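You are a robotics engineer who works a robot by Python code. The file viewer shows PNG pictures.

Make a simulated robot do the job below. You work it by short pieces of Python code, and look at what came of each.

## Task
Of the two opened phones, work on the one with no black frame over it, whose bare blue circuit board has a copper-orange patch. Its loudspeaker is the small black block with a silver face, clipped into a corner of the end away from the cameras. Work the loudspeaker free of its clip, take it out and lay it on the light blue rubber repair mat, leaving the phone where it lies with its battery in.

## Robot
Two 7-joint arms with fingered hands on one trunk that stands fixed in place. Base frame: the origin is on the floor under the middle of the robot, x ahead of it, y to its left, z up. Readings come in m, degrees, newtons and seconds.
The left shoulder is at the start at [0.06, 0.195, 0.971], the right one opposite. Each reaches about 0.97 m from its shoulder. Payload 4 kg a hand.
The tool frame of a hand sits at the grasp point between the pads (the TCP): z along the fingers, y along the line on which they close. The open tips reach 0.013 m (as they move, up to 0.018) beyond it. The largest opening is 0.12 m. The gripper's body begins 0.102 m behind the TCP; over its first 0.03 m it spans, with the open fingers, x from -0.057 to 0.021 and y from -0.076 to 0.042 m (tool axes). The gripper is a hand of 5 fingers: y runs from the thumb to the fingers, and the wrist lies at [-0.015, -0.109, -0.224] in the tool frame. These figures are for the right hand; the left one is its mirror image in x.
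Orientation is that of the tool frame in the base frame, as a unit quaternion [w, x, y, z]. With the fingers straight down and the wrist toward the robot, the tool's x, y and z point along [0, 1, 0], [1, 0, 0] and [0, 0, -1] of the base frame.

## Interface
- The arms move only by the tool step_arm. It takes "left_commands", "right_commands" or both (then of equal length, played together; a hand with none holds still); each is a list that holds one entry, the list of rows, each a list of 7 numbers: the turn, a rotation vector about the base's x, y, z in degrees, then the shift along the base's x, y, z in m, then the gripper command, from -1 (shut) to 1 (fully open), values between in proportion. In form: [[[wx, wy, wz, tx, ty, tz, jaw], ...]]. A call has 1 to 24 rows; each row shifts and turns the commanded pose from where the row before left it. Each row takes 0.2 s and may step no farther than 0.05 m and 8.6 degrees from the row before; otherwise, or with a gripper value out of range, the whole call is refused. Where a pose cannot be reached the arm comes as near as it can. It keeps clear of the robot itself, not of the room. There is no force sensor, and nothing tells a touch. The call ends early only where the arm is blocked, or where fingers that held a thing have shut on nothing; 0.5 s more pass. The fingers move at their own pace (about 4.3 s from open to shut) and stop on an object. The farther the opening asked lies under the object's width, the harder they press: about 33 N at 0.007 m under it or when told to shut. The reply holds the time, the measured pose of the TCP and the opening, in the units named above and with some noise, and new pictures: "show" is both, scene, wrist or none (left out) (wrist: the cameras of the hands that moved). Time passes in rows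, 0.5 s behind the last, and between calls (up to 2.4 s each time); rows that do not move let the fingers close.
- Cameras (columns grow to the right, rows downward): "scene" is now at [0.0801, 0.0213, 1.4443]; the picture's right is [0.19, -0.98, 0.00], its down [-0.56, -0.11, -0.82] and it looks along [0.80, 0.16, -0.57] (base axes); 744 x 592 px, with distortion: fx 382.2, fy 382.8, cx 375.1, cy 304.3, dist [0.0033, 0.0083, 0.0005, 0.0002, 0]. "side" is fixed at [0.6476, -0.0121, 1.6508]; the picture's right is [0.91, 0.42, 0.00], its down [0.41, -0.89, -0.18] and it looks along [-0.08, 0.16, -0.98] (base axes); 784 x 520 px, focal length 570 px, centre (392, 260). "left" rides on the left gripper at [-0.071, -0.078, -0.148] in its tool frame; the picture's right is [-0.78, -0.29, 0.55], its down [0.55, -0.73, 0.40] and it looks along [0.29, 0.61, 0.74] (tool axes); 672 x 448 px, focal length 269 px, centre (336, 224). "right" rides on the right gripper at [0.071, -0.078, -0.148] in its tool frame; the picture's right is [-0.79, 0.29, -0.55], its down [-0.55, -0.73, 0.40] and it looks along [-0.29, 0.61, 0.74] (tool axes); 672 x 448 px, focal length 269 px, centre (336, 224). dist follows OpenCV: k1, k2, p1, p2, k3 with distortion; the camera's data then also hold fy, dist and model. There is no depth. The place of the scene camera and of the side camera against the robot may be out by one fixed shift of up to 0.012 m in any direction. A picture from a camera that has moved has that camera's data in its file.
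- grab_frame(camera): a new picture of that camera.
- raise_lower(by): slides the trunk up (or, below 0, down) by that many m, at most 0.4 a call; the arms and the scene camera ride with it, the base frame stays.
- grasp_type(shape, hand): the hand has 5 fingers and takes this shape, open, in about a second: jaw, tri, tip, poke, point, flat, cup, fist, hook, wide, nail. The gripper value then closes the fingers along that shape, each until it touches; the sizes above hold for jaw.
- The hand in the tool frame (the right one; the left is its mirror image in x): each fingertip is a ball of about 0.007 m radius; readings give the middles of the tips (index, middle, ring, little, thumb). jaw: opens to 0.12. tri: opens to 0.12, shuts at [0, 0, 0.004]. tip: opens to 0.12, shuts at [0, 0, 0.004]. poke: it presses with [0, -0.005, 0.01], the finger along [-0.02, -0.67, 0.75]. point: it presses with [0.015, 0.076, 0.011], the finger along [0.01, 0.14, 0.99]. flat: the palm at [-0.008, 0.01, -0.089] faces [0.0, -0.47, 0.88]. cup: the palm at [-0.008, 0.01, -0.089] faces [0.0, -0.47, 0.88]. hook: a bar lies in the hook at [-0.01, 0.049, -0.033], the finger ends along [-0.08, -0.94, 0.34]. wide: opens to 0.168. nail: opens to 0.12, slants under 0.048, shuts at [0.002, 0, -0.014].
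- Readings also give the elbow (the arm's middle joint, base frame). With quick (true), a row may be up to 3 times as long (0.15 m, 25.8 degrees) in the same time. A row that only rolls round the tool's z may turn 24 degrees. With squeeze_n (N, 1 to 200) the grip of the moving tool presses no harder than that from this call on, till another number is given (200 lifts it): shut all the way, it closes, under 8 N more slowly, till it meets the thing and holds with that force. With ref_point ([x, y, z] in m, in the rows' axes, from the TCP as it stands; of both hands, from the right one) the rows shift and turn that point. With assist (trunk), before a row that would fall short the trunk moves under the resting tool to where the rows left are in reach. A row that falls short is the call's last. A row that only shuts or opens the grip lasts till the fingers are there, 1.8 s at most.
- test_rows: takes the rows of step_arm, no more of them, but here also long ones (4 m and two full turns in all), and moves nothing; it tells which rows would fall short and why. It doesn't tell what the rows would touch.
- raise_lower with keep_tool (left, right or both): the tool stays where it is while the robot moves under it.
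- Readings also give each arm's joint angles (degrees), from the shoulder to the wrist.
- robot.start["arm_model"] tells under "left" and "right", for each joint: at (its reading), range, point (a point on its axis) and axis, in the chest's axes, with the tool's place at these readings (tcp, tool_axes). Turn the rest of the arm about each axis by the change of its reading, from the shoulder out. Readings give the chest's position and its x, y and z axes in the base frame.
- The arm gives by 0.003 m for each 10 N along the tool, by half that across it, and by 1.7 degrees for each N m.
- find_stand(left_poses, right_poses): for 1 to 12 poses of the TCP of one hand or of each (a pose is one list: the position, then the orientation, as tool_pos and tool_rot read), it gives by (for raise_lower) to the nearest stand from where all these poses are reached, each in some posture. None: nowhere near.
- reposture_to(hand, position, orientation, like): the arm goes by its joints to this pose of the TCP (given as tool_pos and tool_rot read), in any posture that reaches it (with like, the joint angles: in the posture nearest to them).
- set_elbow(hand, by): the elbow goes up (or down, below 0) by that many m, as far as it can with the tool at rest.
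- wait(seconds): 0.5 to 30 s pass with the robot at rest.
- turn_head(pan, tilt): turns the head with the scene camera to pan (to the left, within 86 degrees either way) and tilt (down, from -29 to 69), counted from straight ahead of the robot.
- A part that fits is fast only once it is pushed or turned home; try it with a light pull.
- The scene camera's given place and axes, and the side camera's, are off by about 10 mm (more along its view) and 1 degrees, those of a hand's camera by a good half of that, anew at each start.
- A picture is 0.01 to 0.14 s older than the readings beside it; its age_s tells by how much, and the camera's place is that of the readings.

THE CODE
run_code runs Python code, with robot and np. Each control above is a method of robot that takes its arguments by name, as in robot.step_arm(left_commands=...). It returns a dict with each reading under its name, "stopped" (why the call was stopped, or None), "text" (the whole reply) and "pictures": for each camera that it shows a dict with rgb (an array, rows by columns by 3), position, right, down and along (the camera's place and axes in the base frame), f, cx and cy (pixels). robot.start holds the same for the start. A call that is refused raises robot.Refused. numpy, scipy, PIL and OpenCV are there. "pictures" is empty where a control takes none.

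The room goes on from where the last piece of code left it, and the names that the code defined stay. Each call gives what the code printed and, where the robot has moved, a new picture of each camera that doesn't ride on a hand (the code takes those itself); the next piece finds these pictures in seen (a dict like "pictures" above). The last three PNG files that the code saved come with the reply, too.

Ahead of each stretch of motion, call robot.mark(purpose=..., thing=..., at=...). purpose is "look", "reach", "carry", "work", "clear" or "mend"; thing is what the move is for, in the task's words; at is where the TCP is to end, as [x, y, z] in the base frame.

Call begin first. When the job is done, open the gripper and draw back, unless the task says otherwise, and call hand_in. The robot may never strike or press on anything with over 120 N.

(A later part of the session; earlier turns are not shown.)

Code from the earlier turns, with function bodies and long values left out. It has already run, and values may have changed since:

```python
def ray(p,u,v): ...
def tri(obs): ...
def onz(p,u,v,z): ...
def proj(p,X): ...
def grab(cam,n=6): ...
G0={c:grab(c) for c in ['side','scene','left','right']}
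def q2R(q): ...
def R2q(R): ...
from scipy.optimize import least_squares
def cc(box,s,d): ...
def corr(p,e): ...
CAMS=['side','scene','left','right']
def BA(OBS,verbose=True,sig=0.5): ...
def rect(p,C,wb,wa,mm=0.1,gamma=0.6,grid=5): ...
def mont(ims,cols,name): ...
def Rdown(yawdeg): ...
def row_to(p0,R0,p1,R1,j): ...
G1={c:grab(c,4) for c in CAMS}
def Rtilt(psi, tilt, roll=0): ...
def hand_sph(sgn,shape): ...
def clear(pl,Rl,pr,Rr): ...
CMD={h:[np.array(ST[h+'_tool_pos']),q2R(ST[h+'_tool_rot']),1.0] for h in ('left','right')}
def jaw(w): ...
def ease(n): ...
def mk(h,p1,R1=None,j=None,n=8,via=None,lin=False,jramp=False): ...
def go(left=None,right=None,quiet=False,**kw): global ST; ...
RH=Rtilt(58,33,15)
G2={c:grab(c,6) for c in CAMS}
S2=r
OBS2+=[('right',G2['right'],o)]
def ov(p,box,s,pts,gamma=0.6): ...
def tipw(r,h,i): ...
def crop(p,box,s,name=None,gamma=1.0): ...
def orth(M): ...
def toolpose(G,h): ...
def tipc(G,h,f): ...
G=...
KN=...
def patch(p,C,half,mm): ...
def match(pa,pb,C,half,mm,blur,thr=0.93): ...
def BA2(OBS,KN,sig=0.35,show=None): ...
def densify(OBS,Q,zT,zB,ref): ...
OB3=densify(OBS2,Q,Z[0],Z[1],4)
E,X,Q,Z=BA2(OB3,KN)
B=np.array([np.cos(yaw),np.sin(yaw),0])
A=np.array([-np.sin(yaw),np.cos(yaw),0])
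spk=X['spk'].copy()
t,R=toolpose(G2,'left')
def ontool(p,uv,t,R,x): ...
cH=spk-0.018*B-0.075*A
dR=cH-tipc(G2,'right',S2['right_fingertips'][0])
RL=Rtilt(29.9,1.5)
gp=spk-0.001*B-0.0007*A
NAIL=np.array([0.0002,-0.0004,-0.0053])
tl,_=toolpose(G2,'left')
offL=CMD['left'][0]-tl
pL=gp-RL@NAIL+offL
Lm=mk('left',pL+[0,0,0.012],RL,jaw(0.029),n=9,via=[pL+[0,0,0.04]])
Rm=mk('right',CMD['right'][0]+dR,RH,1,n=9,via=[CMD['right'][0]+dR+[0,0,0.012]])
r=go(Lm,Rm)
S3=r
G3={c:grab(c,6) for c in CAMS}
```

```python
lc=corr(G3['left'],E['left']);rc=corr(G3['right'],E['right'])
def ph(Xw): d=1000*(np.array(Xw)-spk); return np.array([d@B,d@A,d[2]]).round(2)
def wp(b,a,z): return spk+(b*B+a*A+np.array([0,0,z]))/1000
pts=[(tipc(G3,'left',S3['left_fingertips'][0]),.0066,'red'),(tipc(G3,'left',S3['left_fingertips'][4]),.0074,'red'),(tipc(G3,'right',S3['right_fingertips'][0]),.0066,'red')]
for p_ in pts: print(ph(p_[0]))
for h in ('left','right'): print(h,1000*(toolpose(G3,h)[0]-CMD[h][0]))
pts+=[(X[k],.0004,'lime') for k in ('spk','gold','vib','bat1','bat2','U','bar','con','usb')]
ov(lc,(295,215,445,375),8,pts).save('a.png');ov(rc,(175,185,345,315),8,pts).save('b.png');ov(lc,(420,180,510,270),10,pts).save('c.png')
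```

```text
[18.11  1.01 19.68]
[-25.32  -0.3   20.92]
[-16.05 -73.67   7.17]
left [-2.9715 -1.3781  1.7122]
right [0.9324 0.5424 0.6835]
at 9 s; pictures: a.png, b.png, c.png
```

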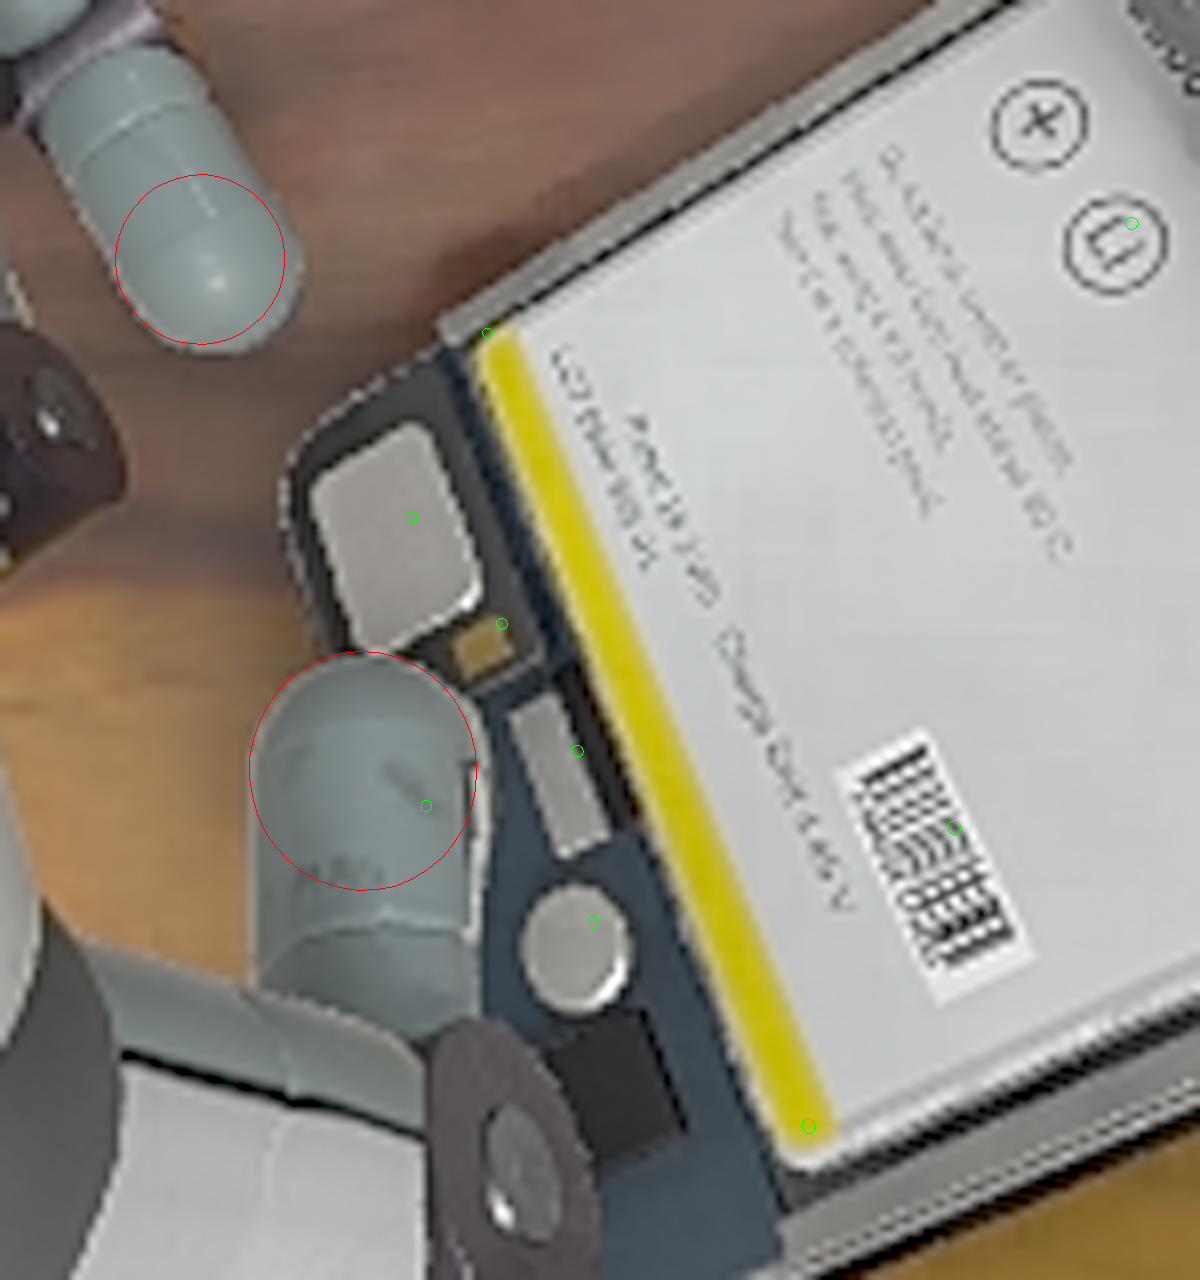

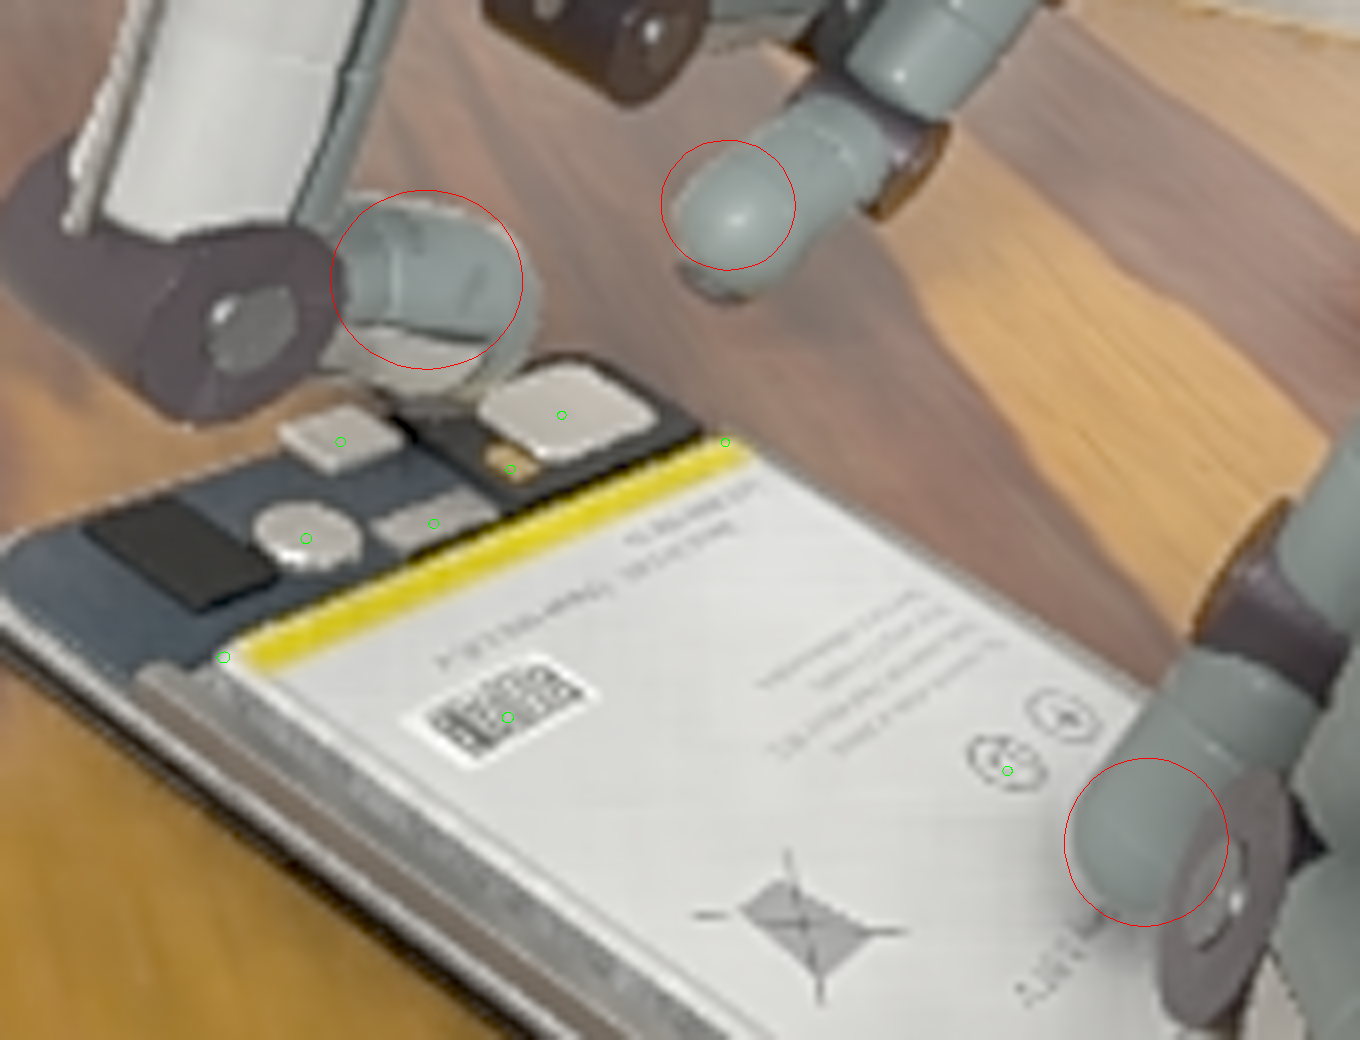

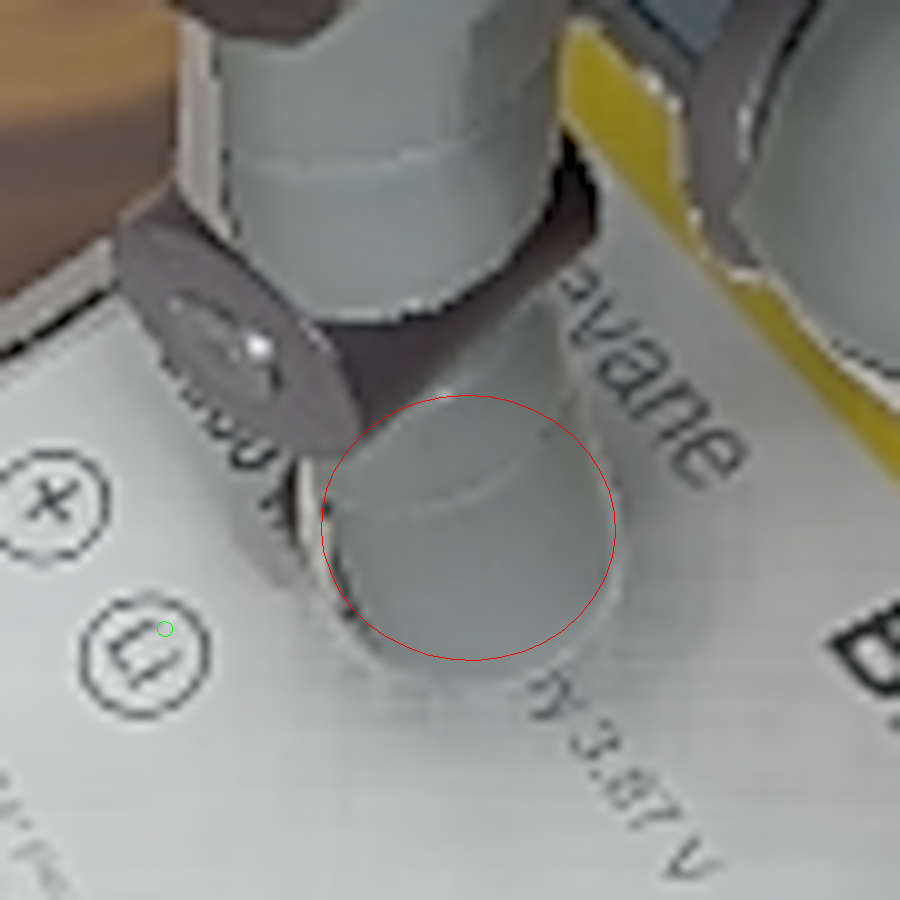

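```python
import inspect
oL=cc((295,215),8,dict(spk=(395,540),gold=(483,648),vib=(577,948),bat2=(470,345),bat1=(792,1152),U=(1115,245),bar=(935,858),con=(560,775),li3=(212,268),lt3=(368,770))); oL.update(cc((420,180),10,dict(ri3=(475,560))))
oR=cc((175,185),8,dict(spk=(568,410),gold=(512,462),vib=(307,535),bat2=(728,436),bat1=(232,648),U=(1006,763),bar=(505,708),con=(435,520),usb=(342,438),li3=(739,225),lt3=(445,305),ri3=(1152,836)))
oR['tc']=(257/2,286/2); oL['tc']=(347/2,702/2)
OBS3=OBS2+[('left',G3['left'],oL),('right',G3['right'],oR)]
def BA2(OBS,KN,sig=0.3):
    names=sorted({k for _,_,o in OBS for k in o if sum(k in oo for _,_,oo in OBS)>1})
    X0=np.array([tri([(corr(p,E[c]),*o[k]) for c,p,o in OBS if k in o])[0] for k in names])
    nv=len(OBS); idx=[[names.index(k) for k in o if k in names] for _,_,o in OBS]; uvs=[np.array([o[k] for k in o if k in names]) for _,_,o in OBS]
    sg=[np.array([sig if k[:2] in('T_','B_') else 0.5 for k in o if k in names])[:,None] for _,_,o in OBS]
    iT=[i for i,k in enumerate(names) if k.startswith('T_')]; iB=[i for i,k in enumerate(names) if k.startswith('B_') or k in('bat1','bat2','bat3','bat4','U','bar')]
    n0=24+6*nv+2
    def res(x):
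        Ee=x[:24].reshape(4,6);V=x[24:n0-2].reshape(nv,6);zT,zB=x[n0-2:n0];X=x[n0:].reshape(-1,3);r=[]
        for i,c in enumerate(CAMS):
            st,sr=(0.009,np.radians(.9)) if i<2 else (0.005,np.radians(.55))
            r+=[Ee[i,:3]/st/[1,1,1.5],Ee[i,3:]/sr]
        qs=[]
        for j,(c,p,o) in enumerate(OBS):
            r+=[V[j,:3]/0.0008,V[j,3:]/np.radians(.15)]
            q=corr(p,Ee[CAMS.index(c)]+V[j]);qs.append(q)
            r.append(((proj(q,X[idx[j]])-uvs[j])/sg[j]).ravel())
        r+=[(X[iT,2]-zT)/0.0001,(X[iB,2]-zB)/0.0001]
        for n,(j,Xk,uv) in enumerate(KN):
            own=n not in (2,4,5)
            r.append((proj(corr(OBS[j][1],Ee[CAMS.index(OBS[j][0])]) if own else qs[j],Xk)-uv)/(1.0 if own else 2.0))
        res.qs=qs
        return np.concatenate(r)
    x0=np.r_[np.concatenate([E[c] for c in CAMS]),np.zeros(6*nv),0.76,0.767,X0.ravel()]
    s=least_squares(res,x0,x_scale=0.001,loss='soft_l1',f_scale=1.5,max_nfev=60)
    res(s.x)
    En=dict(zip(CAMS,s.x[:24].reshape(4,6)));X=dict(zip(names,s.x[n0:].reshape(-1,3)))
    print('cost',s.cost,len(s.fun),len(s.x),'zT,zB',s.x[n0-2:n0],len(iT),len(iB))
    for i,c in enumerate(CAMS): print(c,En[c][:3],np.degrees(En[c][3:]))
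    print((s.x[24:n0-2].reshape(nv,6)*[1000,1000,1000,57.3,57.3,57.3]).round(2))
    return En,X,res.qs,s.x[n0-2:n0]
E,X,Q,Z=BA2(OB3+OBS3[6:],KN)
OB4=densify(OBS3,Q,Z[0],Z[1],4)
E,X,Q,Z=BA2(OB4,KN)
spk=X['spk'].copy(); print(spk)
for k in X:
    if k[:2] not in('T_','B_'): print(k,ph(X[k]))
mont([rect(Q[j],spk,(-45,20),(-18,15),mm=0.05,gamma=0.45) for j in (6,7)],1,'a.png')
for j in (6,7):
    v=Q[j]['position']-spk; print(j,'shift per mm lower (b,a):',v@B/v[2],v@A/v[2])
pts=[(X['li3'],.0066,'red'),(X['lt3'],.0076,'red'),(X['ri3'],.0066,'red')]
ov(Q[7],(205,195,285,260),16,pts,0.45).save('b.png')
```

```text
cost 42.1249333227054 451 191 zT,zB [0.76   0.7673] 12 11
side [-0.0012  0.0107  0.0022] [-0.3487 -0.1032  0.4062]
scene [ 0.0123 -0.0101  0.0085] [ 0.4425 -0.3542 -1.5366]
left [-0.0012  0.0028  0.012 ] [-0.508  -0.2474 -0.1531]
right [ 0.0034 -0.0014  0.0055] [-0.2642  0.743   0.1867]
[[-0.01  0.07  0.01 -0.01 -0.    0.01]
 [ 0.05 -0.09  0.07 -0.01  0.07 -0.01]
 [ 0.1   0.31  0.05 -0.06  0.02  0.05]
 [ 0.07 -0.06  0.03  0.01 -0.01 -0.03]
 [-0.03  0.49 -0.17 -0.02  0.01  0.01]
 [-0.44 -0.51  0.35  0.08  0.09  0.05]
 [ 0.89 -0.85  0.34  0.05  0.01  0.  ]
 [ 0.21 -0.26 -0.38  0.01 -0.1  -0.1 ]]
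[22, 24, 17, 21, 31, 23, 17, 17]
cost 48.01067078779609 466 194 zT,zB [0.7603 0.7674] 13 11
side [0.0005 0.0111 0.0017] [-0.3259 -0.2176  0.4009]
scene [ 0.0136 -0.0104  0.0089] [ 0.4234 -0.4241 -1.5348]
left [-0.0012  0.0026  0.012 ] [-0.5525 -0.2453 -0.158 ]
right [ 0.0034 -0.0014  0.0055] [-0.2528  0.733   0.1984]
[[ 0.    0.07  0.01 -0.01 -0.01  0.01]
 [ 0.08 -0.17  0.04  0.01  0.08 -0.02]
 [ 0.1   0.24 -0.01 -0.11  0.02  0.07]
 [ 0.08 -0.07  0.03  0.01 -0.01 -0.03]
 [ 0.03  0.5  -0.25 -0.03 -0.01 -0.01]
 [-0.31 -0.55  0.25  0.08  0.07  0.05]
 [ 0.86 -0.81  0.47  0.05  0.03  0.03]
 [ 0.05 -0.15 -0.21  0.06 -0.08 -0.13]]
[0.7683 0.214  0.7667]
U [ -9.54 -58.47   0.78]
bar [-39.45 -28.99   0.78]
bat1 [-51.16 -12.6    0.79]
bat2 [ 10.52 -11.97   0.78]
bat3 [  9.87 -96.66   0.79]
bat4 [-51.32 -96.47   0.8 ]
cam1 [   1.99 -135.85    1.69]
cam2 [   2.5  -114.7     0.48]
cam3 [ -17.14 -138.19    0.55]
con [-22.24  -5.61  -1.84]
gold [-11.57  -4.01  -0.14]
li3 [19.35 -0.26 17.1 ]
lt3 [-23.17  -0.89  17.58]
mat1 [ -96.36 -137.48   -4.98]
mat2 [ 115.16 -261.31   -3.53]
ri3 [-17.55 -74.48   8.42]
sc1 [-12.93   8.6   -2.13]
sc2 [-13.24  -7.63  -1.33]
spk [0. 0. 0.]
tc [ 34.83 195.3   -6.68]
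usb [-20.56   7.26  -1.5 ]
vib [-33.69  -2.52  -1.24]
6 shift per mm lower (b,a): -0.544515693017578 -0.4684940199437316
7 shift per mm lower (b,a): -1.4982263188309473 -0.9683337437637479
at 9 s; pictures: a.png, b.png
```

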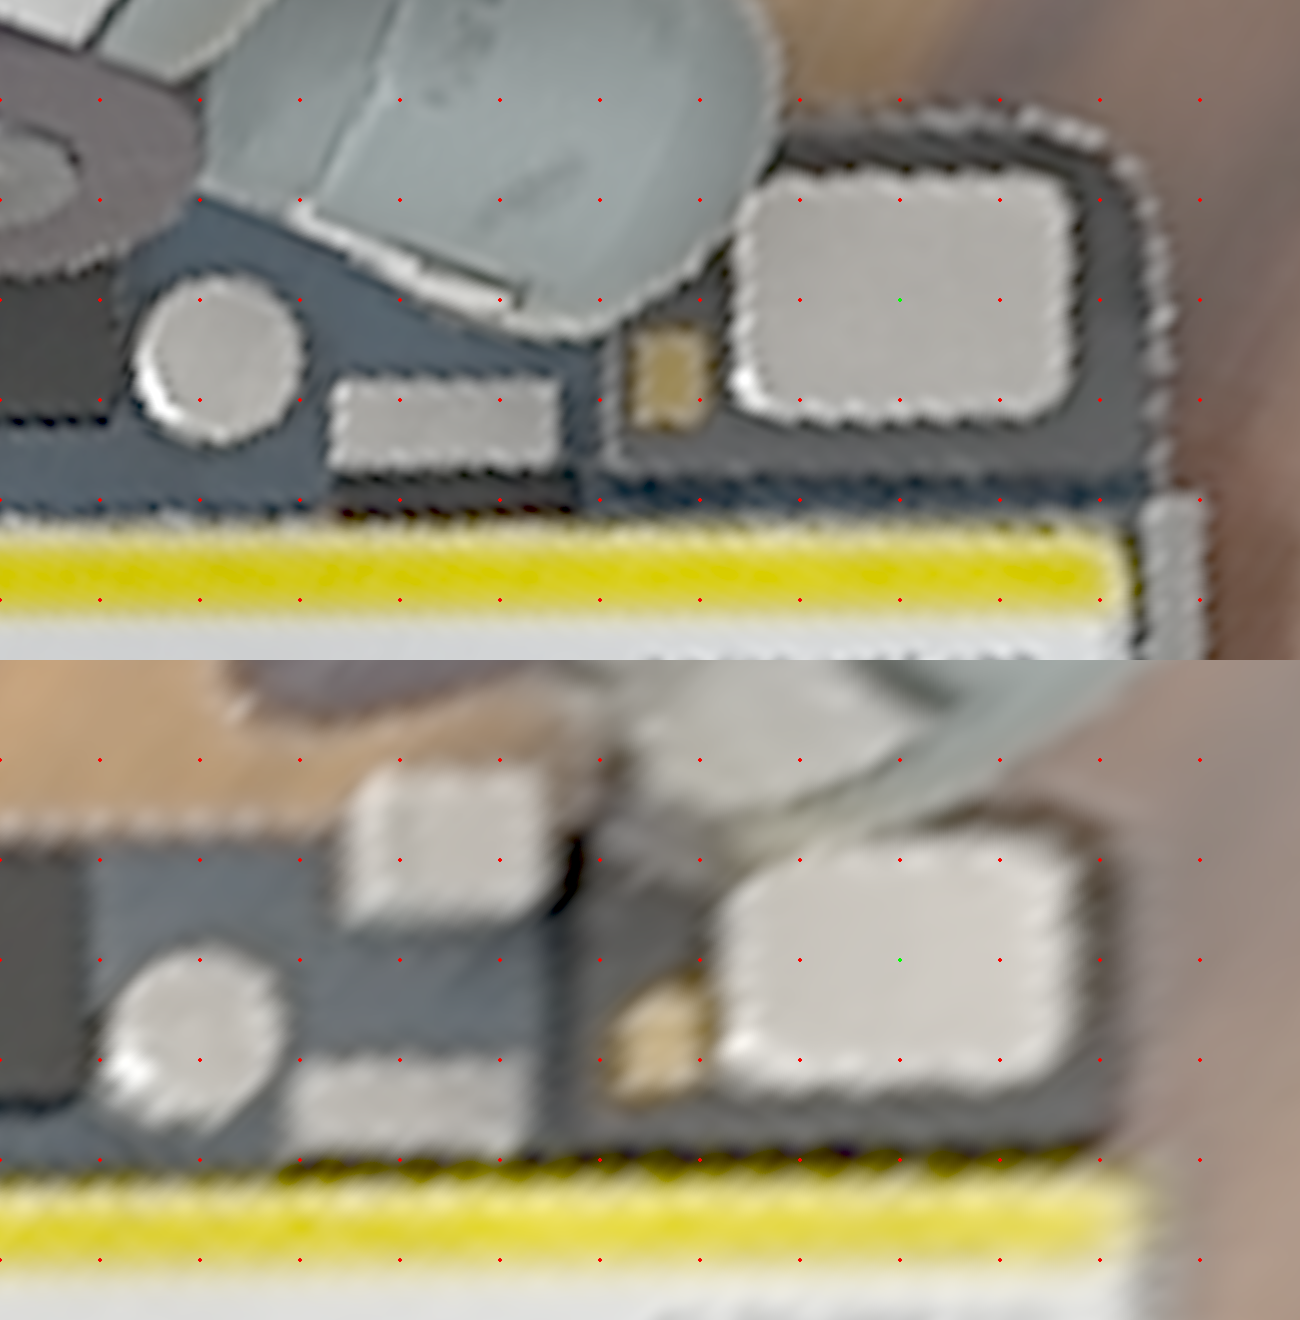

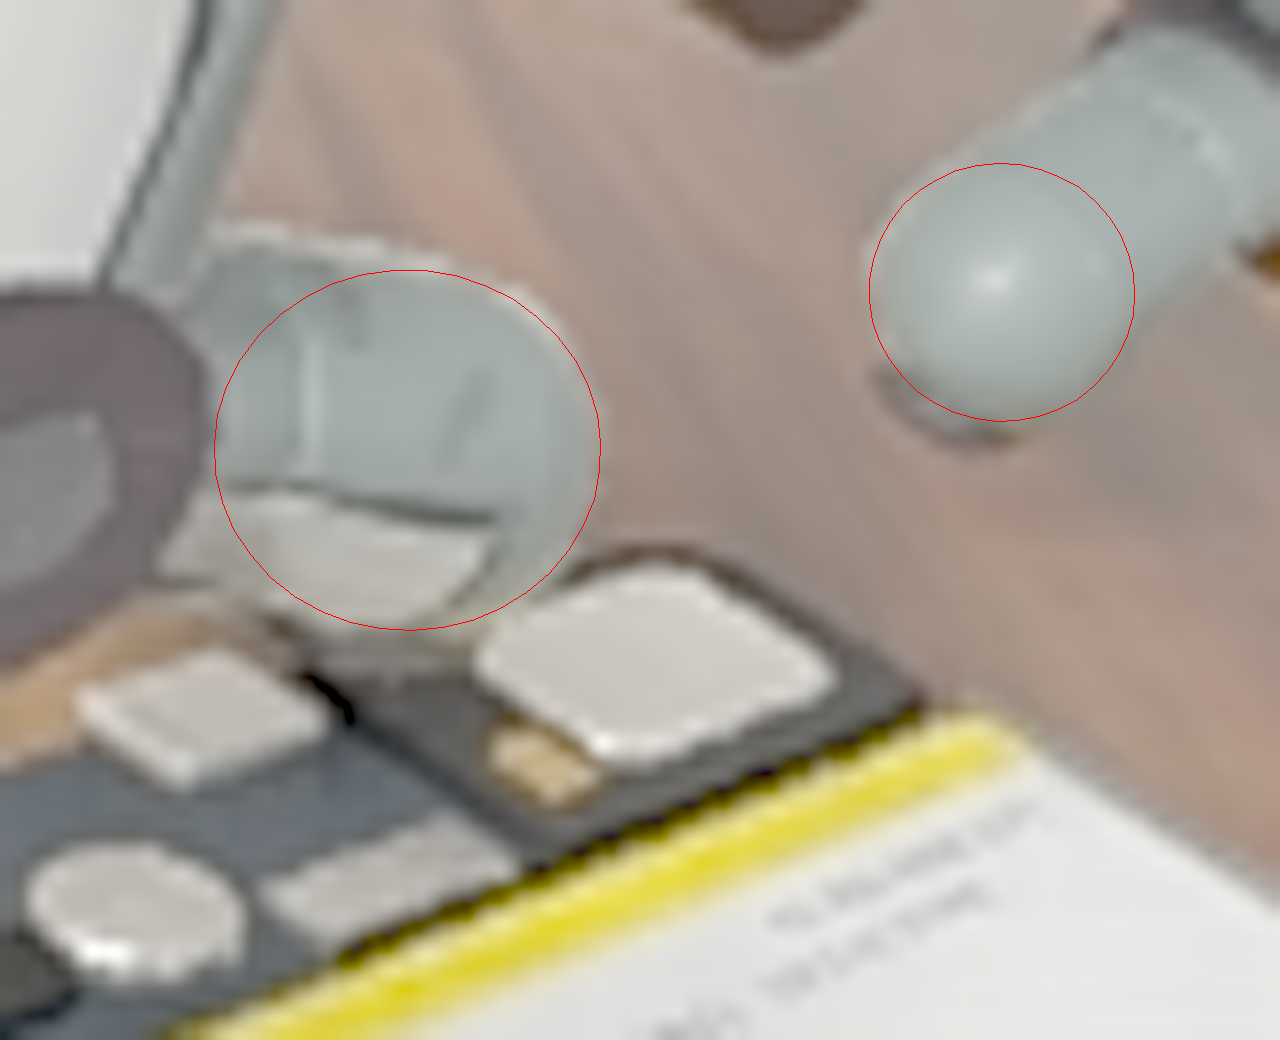

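```python
Lm=mk('left',CMD['left'][0]+0.0011*B+[0,0,-0.0118],n=5)
Rm=mk('right',CMD['right'][0]+[0,0,-0.0025],n=5)
r=go(Lm,Rm,quiet=True); S4=r
G4={c:grab(c,6) for c in ('left','right')}
def localize(G,cam,ref,seeds,verbose=True):
    # refine a hand camera's pose against a calibrated reference view
    q=corr(G[cam],E[cam]); q0=q
    for it in range(2):
        Xs=[];us=[]
        for C,half,mm,bl in seeds:
            m=match(ref,q,C,half,mm,bl,0.9)
            if m: Xs.append(C);us.append(m[0])
        Xs=np.array(Xs);us=np.array(us)
        s=least_squares(lambda e:np.r_[e[:3]/0.0015,e[3:]/np.radians(.25),((proj(corr(q0,e),Xs)-us)/0.2).ravel()],np.zeros(6),x_scale=0.001,loss='soft_l1')
        q=corr(q0,s.x)
    if verbose: print(cam,'n',len(Xs),'rms',np.sqrt(np.mean((proj(q,Xs)-us)**2)).round(2),(s.x*[1000,1000,1000,57.3,57.3,57.3]).round(2))
    return q
seedB=[(wp(b,a,0.78),7,0.4,0.7) for b,a in [(-40,-29),(-35,-57),(-9,-58),(-2,-58),(-38,-83),(-8,-45),(-2,-42),(-4,-22),(-25,-22),(-45,-20)]]
seedT=[(X[k],16,0.5,1.2) for k in X if k.startswith('T_')]
qL=localize(G4,'left',Q[6],seedB+seedT);qR=localize(G4,'right',Q[7],seedB+seedT)
def rig(qa,qb,Xw):
    Ra=np.array([qa['right'],qa['down'],qa['along']]);Rb=np.array([qb['right'],qb['down'],qb['along']])
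    return qb['position']+Rb.T@(Ra@(Xw-qa['position']))
pts=[(rig(Q[6],qL,X['li3']),.0066,'red'),(rig(Q[6],qL,X['lt3']),.0076,'red'),(rig(Q[7],qR,X['ri3']),.0066,'red')]
for p_ in pts: print(ph(p_[0]))
ov(qR,(200,205,280,270),16,pts,0.45).save('a.png');ov(qL,(295,225,375,345),10,pts,0.45).save('b.png');mont([ov(qL,(430,180,520,270),7,pts),ov(qR,(275,245,365,335),7,pts)],2,'c.png')
```

```text
t 10.8 stopped None
left pos [0.7677, 0.214, 0.7585] err mm [-2.352  -0.963   0.1677] rot [-0.14  0.29  0.1 ] open 0.0281 tips [0.0004, 0.0213, -0.0134] [-0.0008, -0.0221, -0.0155]
right pos [0.7901, 0.1398, 0.7785] err mm [-1.313   1.1849  4.2733] rot [ 0.18 -0.08 -0.19] open 0.0001 tips [0.0009, 0.0003, 0.0044] [0.0071, 0.0031, -0.0469]
chest [0.0033, -0.0007, 0.9704]
left n 12 rms 0.32 [-0.31 -2.15  0.65 -0.13  0.02  0.14]
right n 7 rms 0.03 [ 0.75  0.55  0.26  0.01 -0.04 -0.02]
[21.47 -0.57  4.74]
[-21.05  -1.23   5.2 ]
[-17.62 -74.31   8.54]
at 11 s; pictures: scene, side, a.png, b.png, c.png
```

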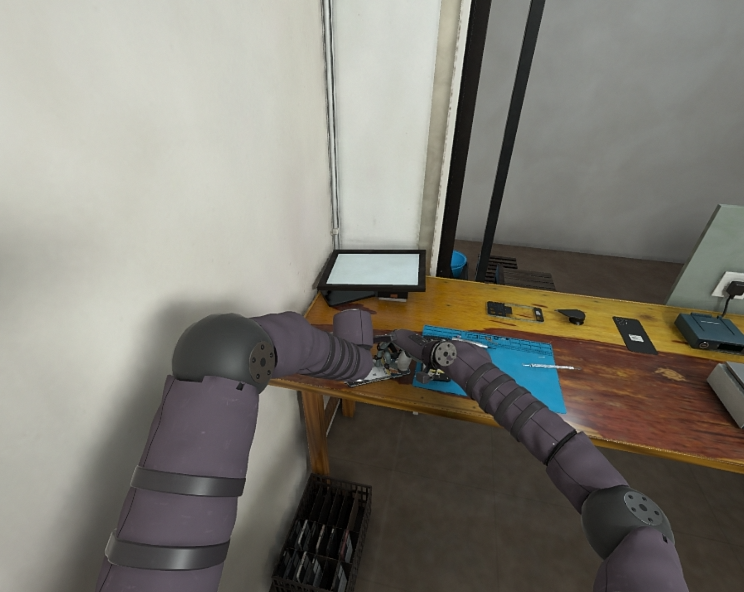

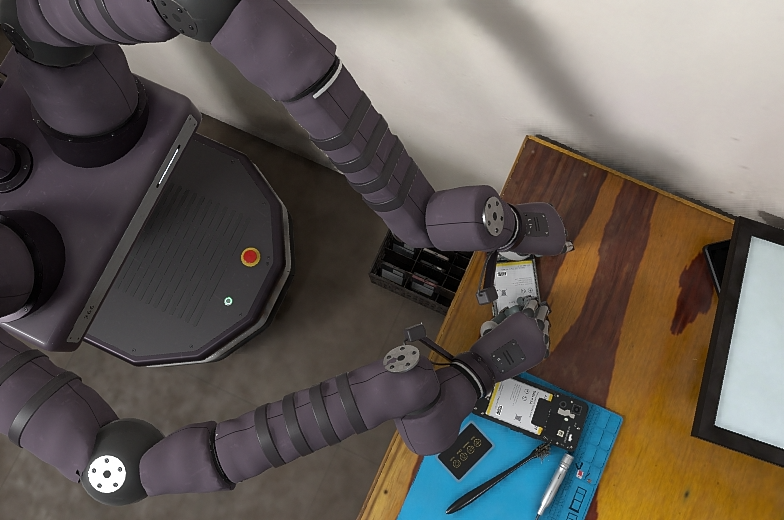

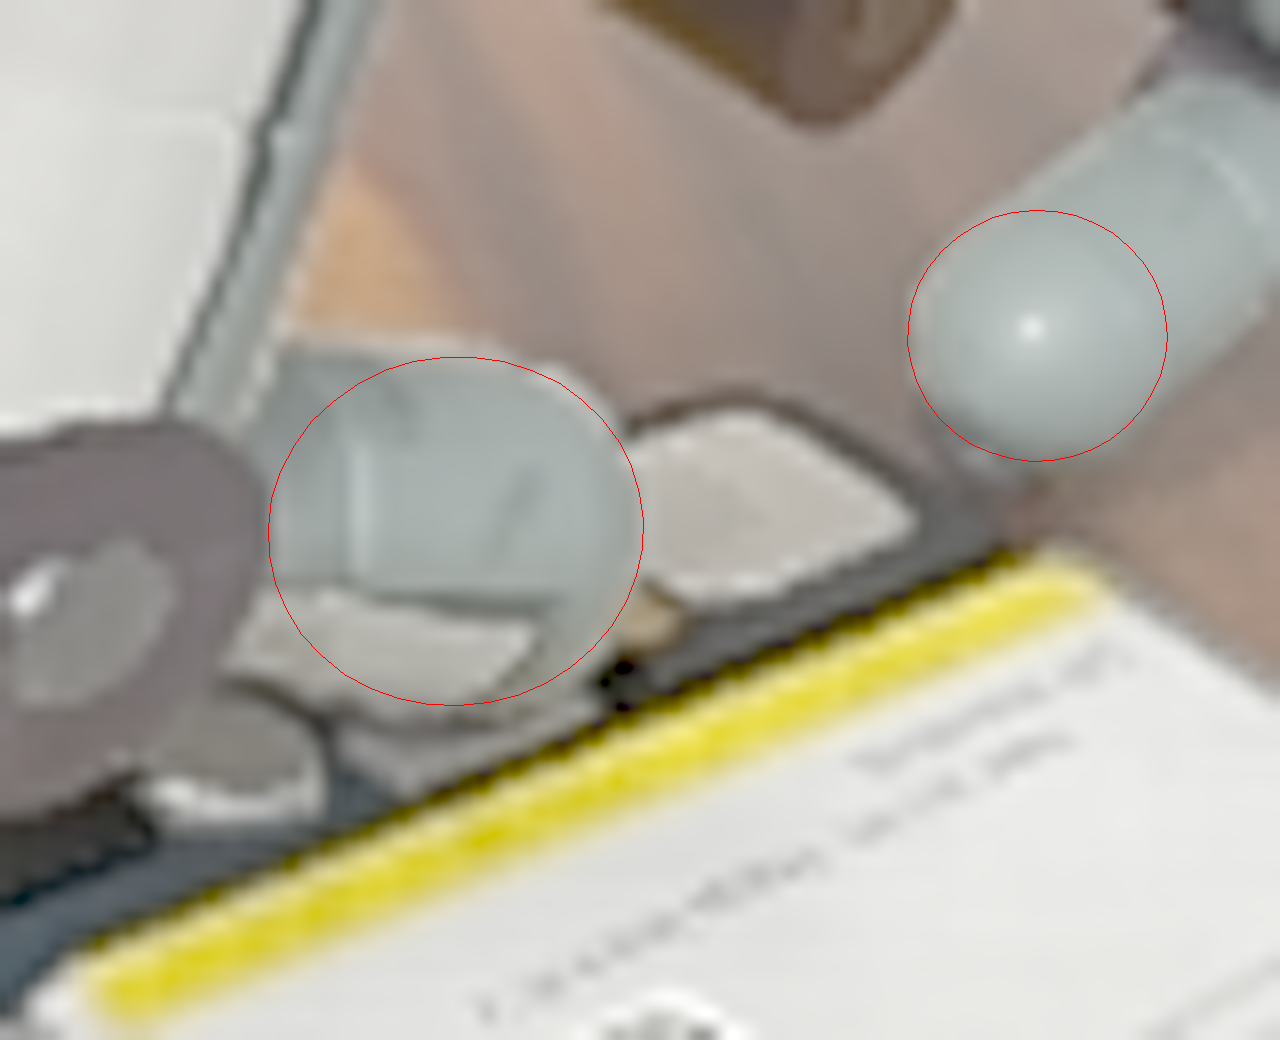

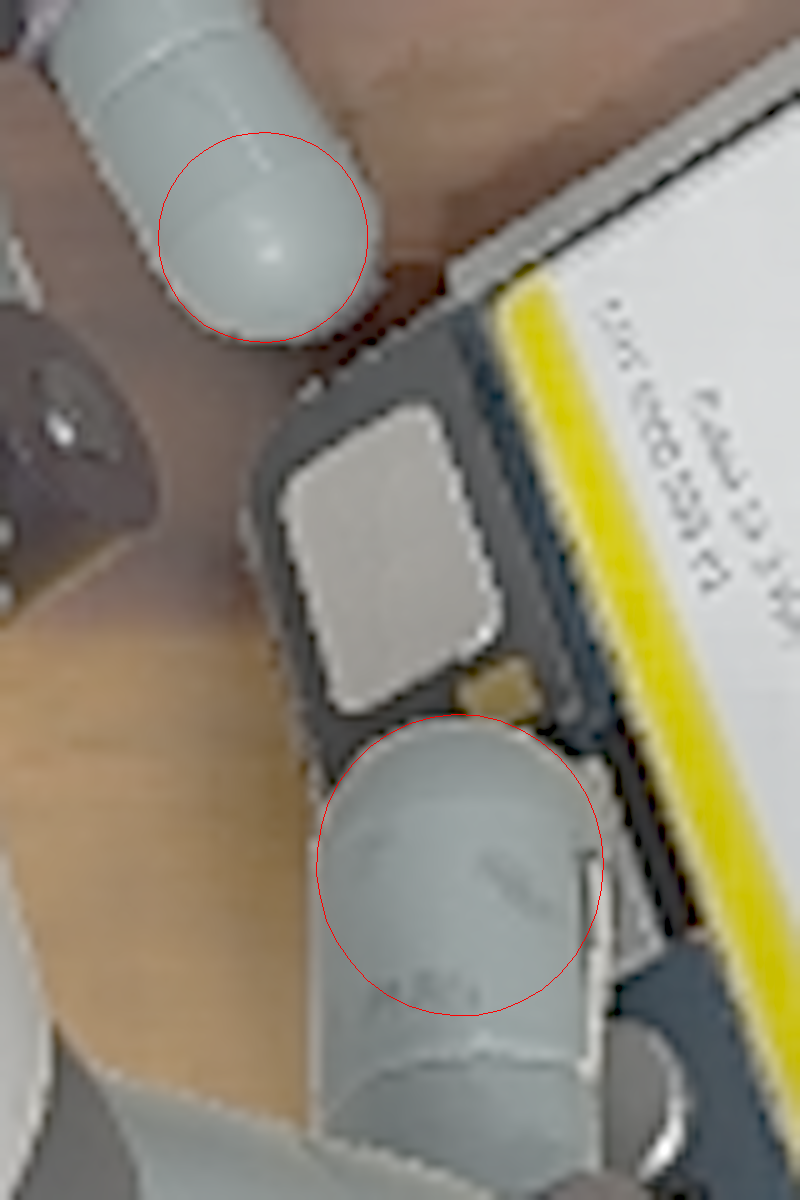

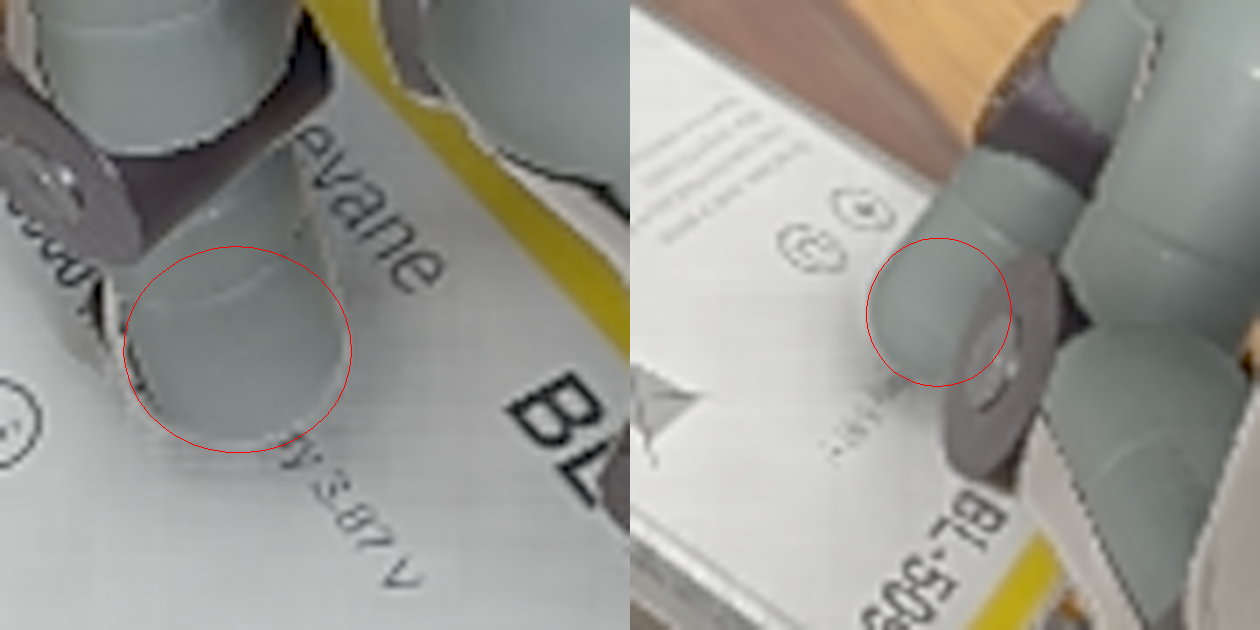

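```python
Lm=mk('left',CMD['left'][0]-0.0005*B,j=-1,n=3)
r=go(Lm,quiet=True,squeeze_n=15); S5=r
def look(box1=(200,205,280,270),box2=(295,225,375,345),ball=None):
    global qL,qR,G
    G={c:grab(c,6) for c in ('left','right')}
    qL=localize(G,'left',Q[6],seedB+seedT);qR=localize(G,'right',Q[7],seedB+seedT)
    pts=[(X[k],.0003,'lime') for k in ('spk','gold','vib','bat1','bat2')]
    ov(qR,box1,16,pts,0.45).save('a.png');ov(qL,box2,10,pts,0.45).save('b.png')
    print('hand ref',ph(rig(Q[6],qL,(X['li3']+X['lt3'])/2)))
look(); qL5,qR5=qL,qR
```

```text
t 12.6 stopped None
left pos [0.7677, 0.2133, 0.7593] err mm [-1.9185 -1.4137  0.9677] rot [-0.14  0.29  0.1 ] open 0.0202 tips [-0.0035, 0.0183, -0.0119] [-0.0011, -0.0193, -0.0143]
right pos [0.7907, 0.1398, 0.7772] err mm [-0.713   1.1849  2.9733] rot [ 0.18 -0.12 -0.09] open 0.0001 tips [-0.0003, 0.0009, 0.005] [0.0071, 0.0031, -0.0469]
chest [0.0034, -0.0006, 0.9704]
left n 13 rms 0.35 [ 1.81  0.57 -1.04  0.18 -0.05  0.01]
right n 7 rms 0.04 [ 0.03  1.37 -1.17  0.13  0.04 -0.01]
hand ref [-1.44 -0.87  5.58]
at 13 s; pictures: scene, side, a.png, b.png
```

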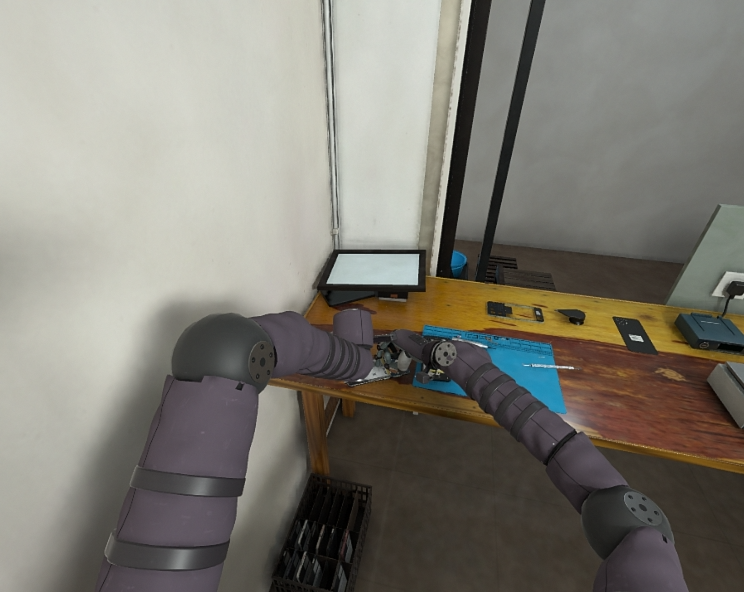

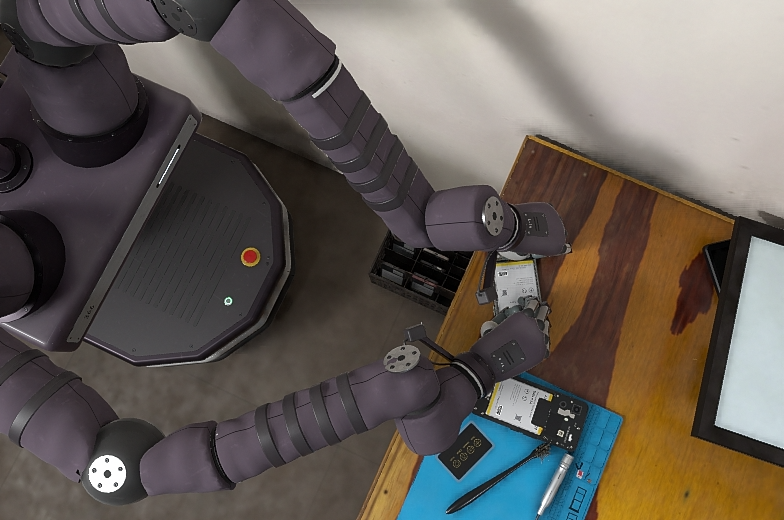

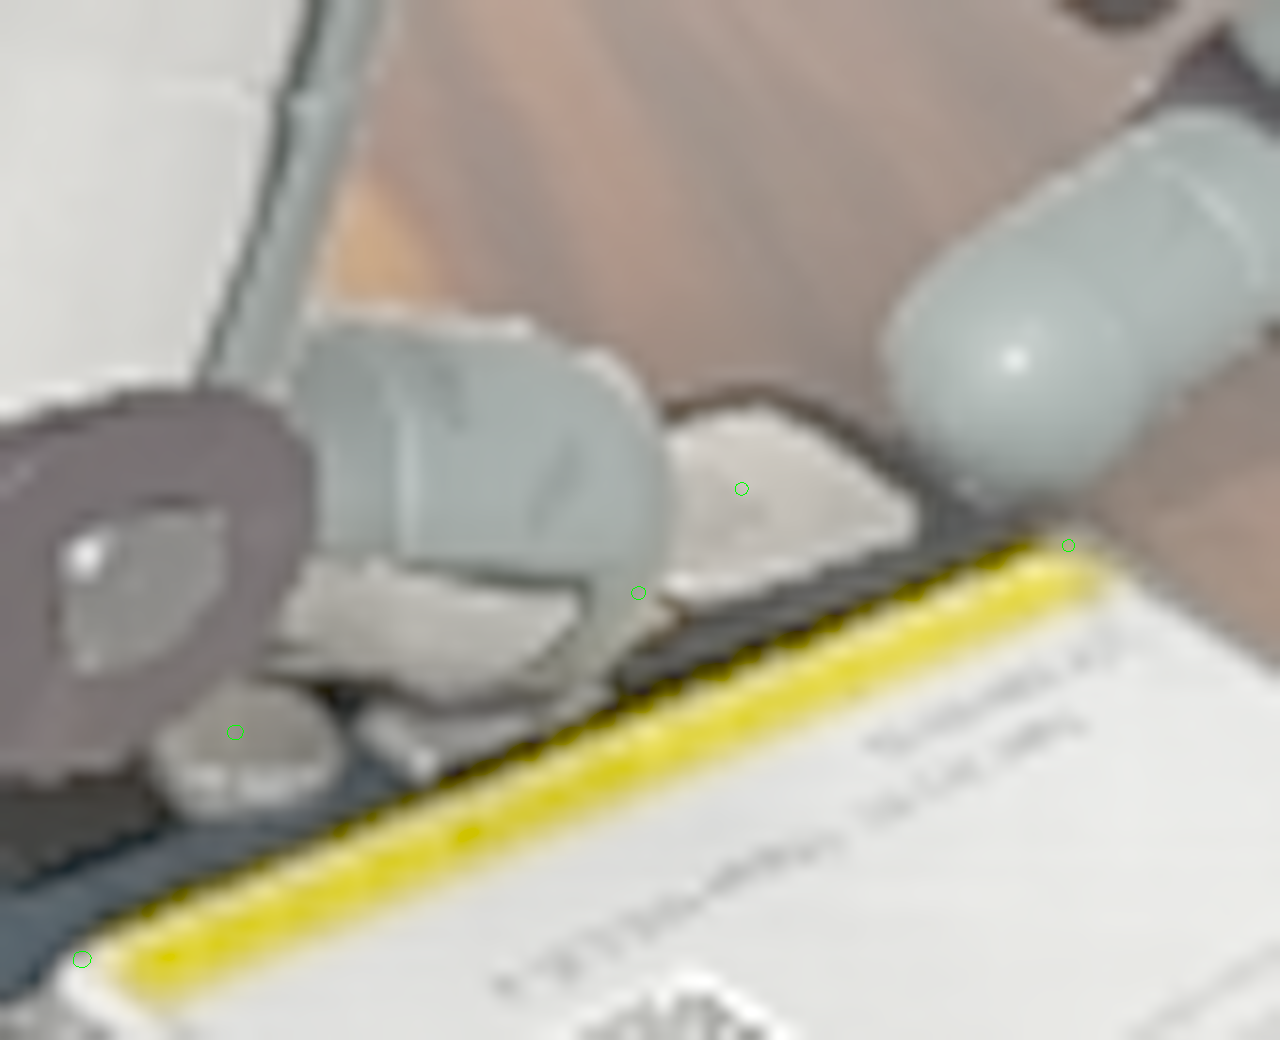

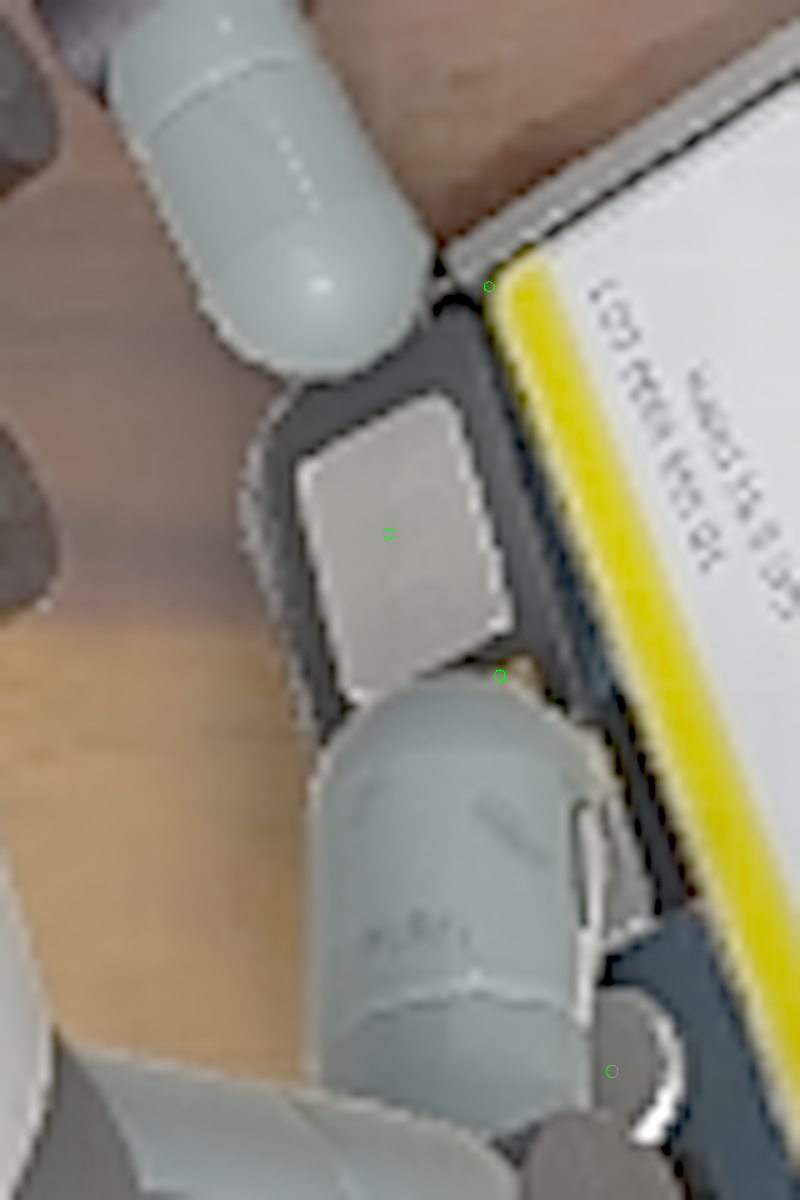

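```python
def t2(l,r_,bl=(295,225),br=(200,205),sl=10,sr=16):
    Xw,e=tri([(qL,bl[0]+l[0]/sl,bl[1]+l[1]/sl),(qR,br[0]+r_[0]/sr,br[1]+r_[1]/sr)]);return ph(Xw),round(1000*e[0],2)
print('index',t2((320,272),(1015,362)),'thumb',t2((457,825),(485,505)))
print('face corner',t2((445,388),(925,520)),t2((293,458),(760,400)))
mont([rect(q,spk,(-45,25),(-18,15),mm=0.055,gamma=0.45) for q in (qL,qR)],1,'a.png')
```

```text
index (array([14.88, -3.48,  5.57]), np.float64(0.24)) thumb (array([-20.85,  -1.61,   5.81]), np.float64(0.12))
face corner (array([ 6.46, -6.47,  0.1 ]), np.float64(0.2)) (array([ 8.36,  5.47, -0.42]), np.float64(0.42))
at 13 s; pictures: a.png
```

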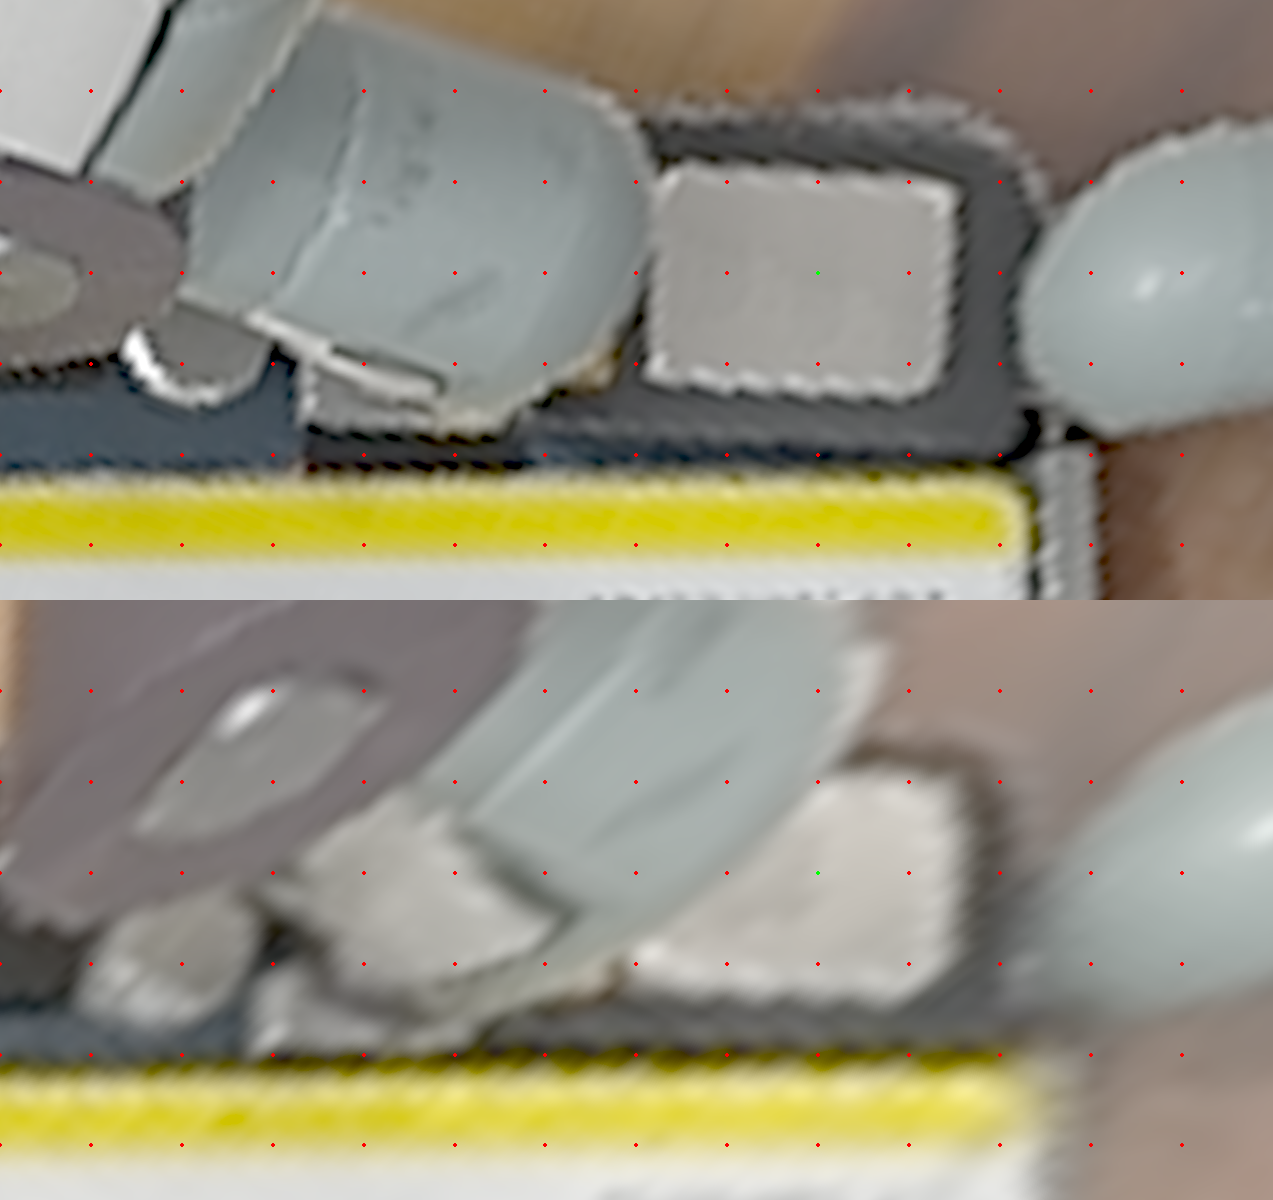

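```python
tgt=CMD['left'][0]+[0,0,0.006]
robot.mark(purpose="work",thing="loudspeaker, free of its clip",at=[float(v) for v in tgt])
Lm=mk('left',tgt,n=6,lin=True)
r=go(Lm,quiet=True); S6=r
look()
```

```text
t 14.4 stopped None
left pos [0.768, 0.2128, 0.7649] err mm [-1.6185 -1.9137  0.5677] rot [-0.24  0.34  0.1 ] open 0.0201 tips [-0.0015, 0.0166, -0.012] [-0.0014, -0.0193, -0.0142]
right pos [0.7911, 0.1389, 0.7793] err mm [-0.313   0.2849  5.0733] rot [ 0.15 -0.22 -0.12] open 0.0001 tips [0.0012, 0.0002, 0.0048] [0.0071, 0.0031, -0.0469]
chest [0.0033, -0.0006, 0.9704]
left n 15 rms 0.99 [ 2.15 -2.72 -2.29 -0.49 -0.88  0.9 ]
right n 7 rms 0.06 [ 0.24  1.09 -0.17  0.05  0.06  0.23]
hand ref [-1.19 -1.61 13.08]
at 14 s; pictures: scene, side, a.png, b.png
```

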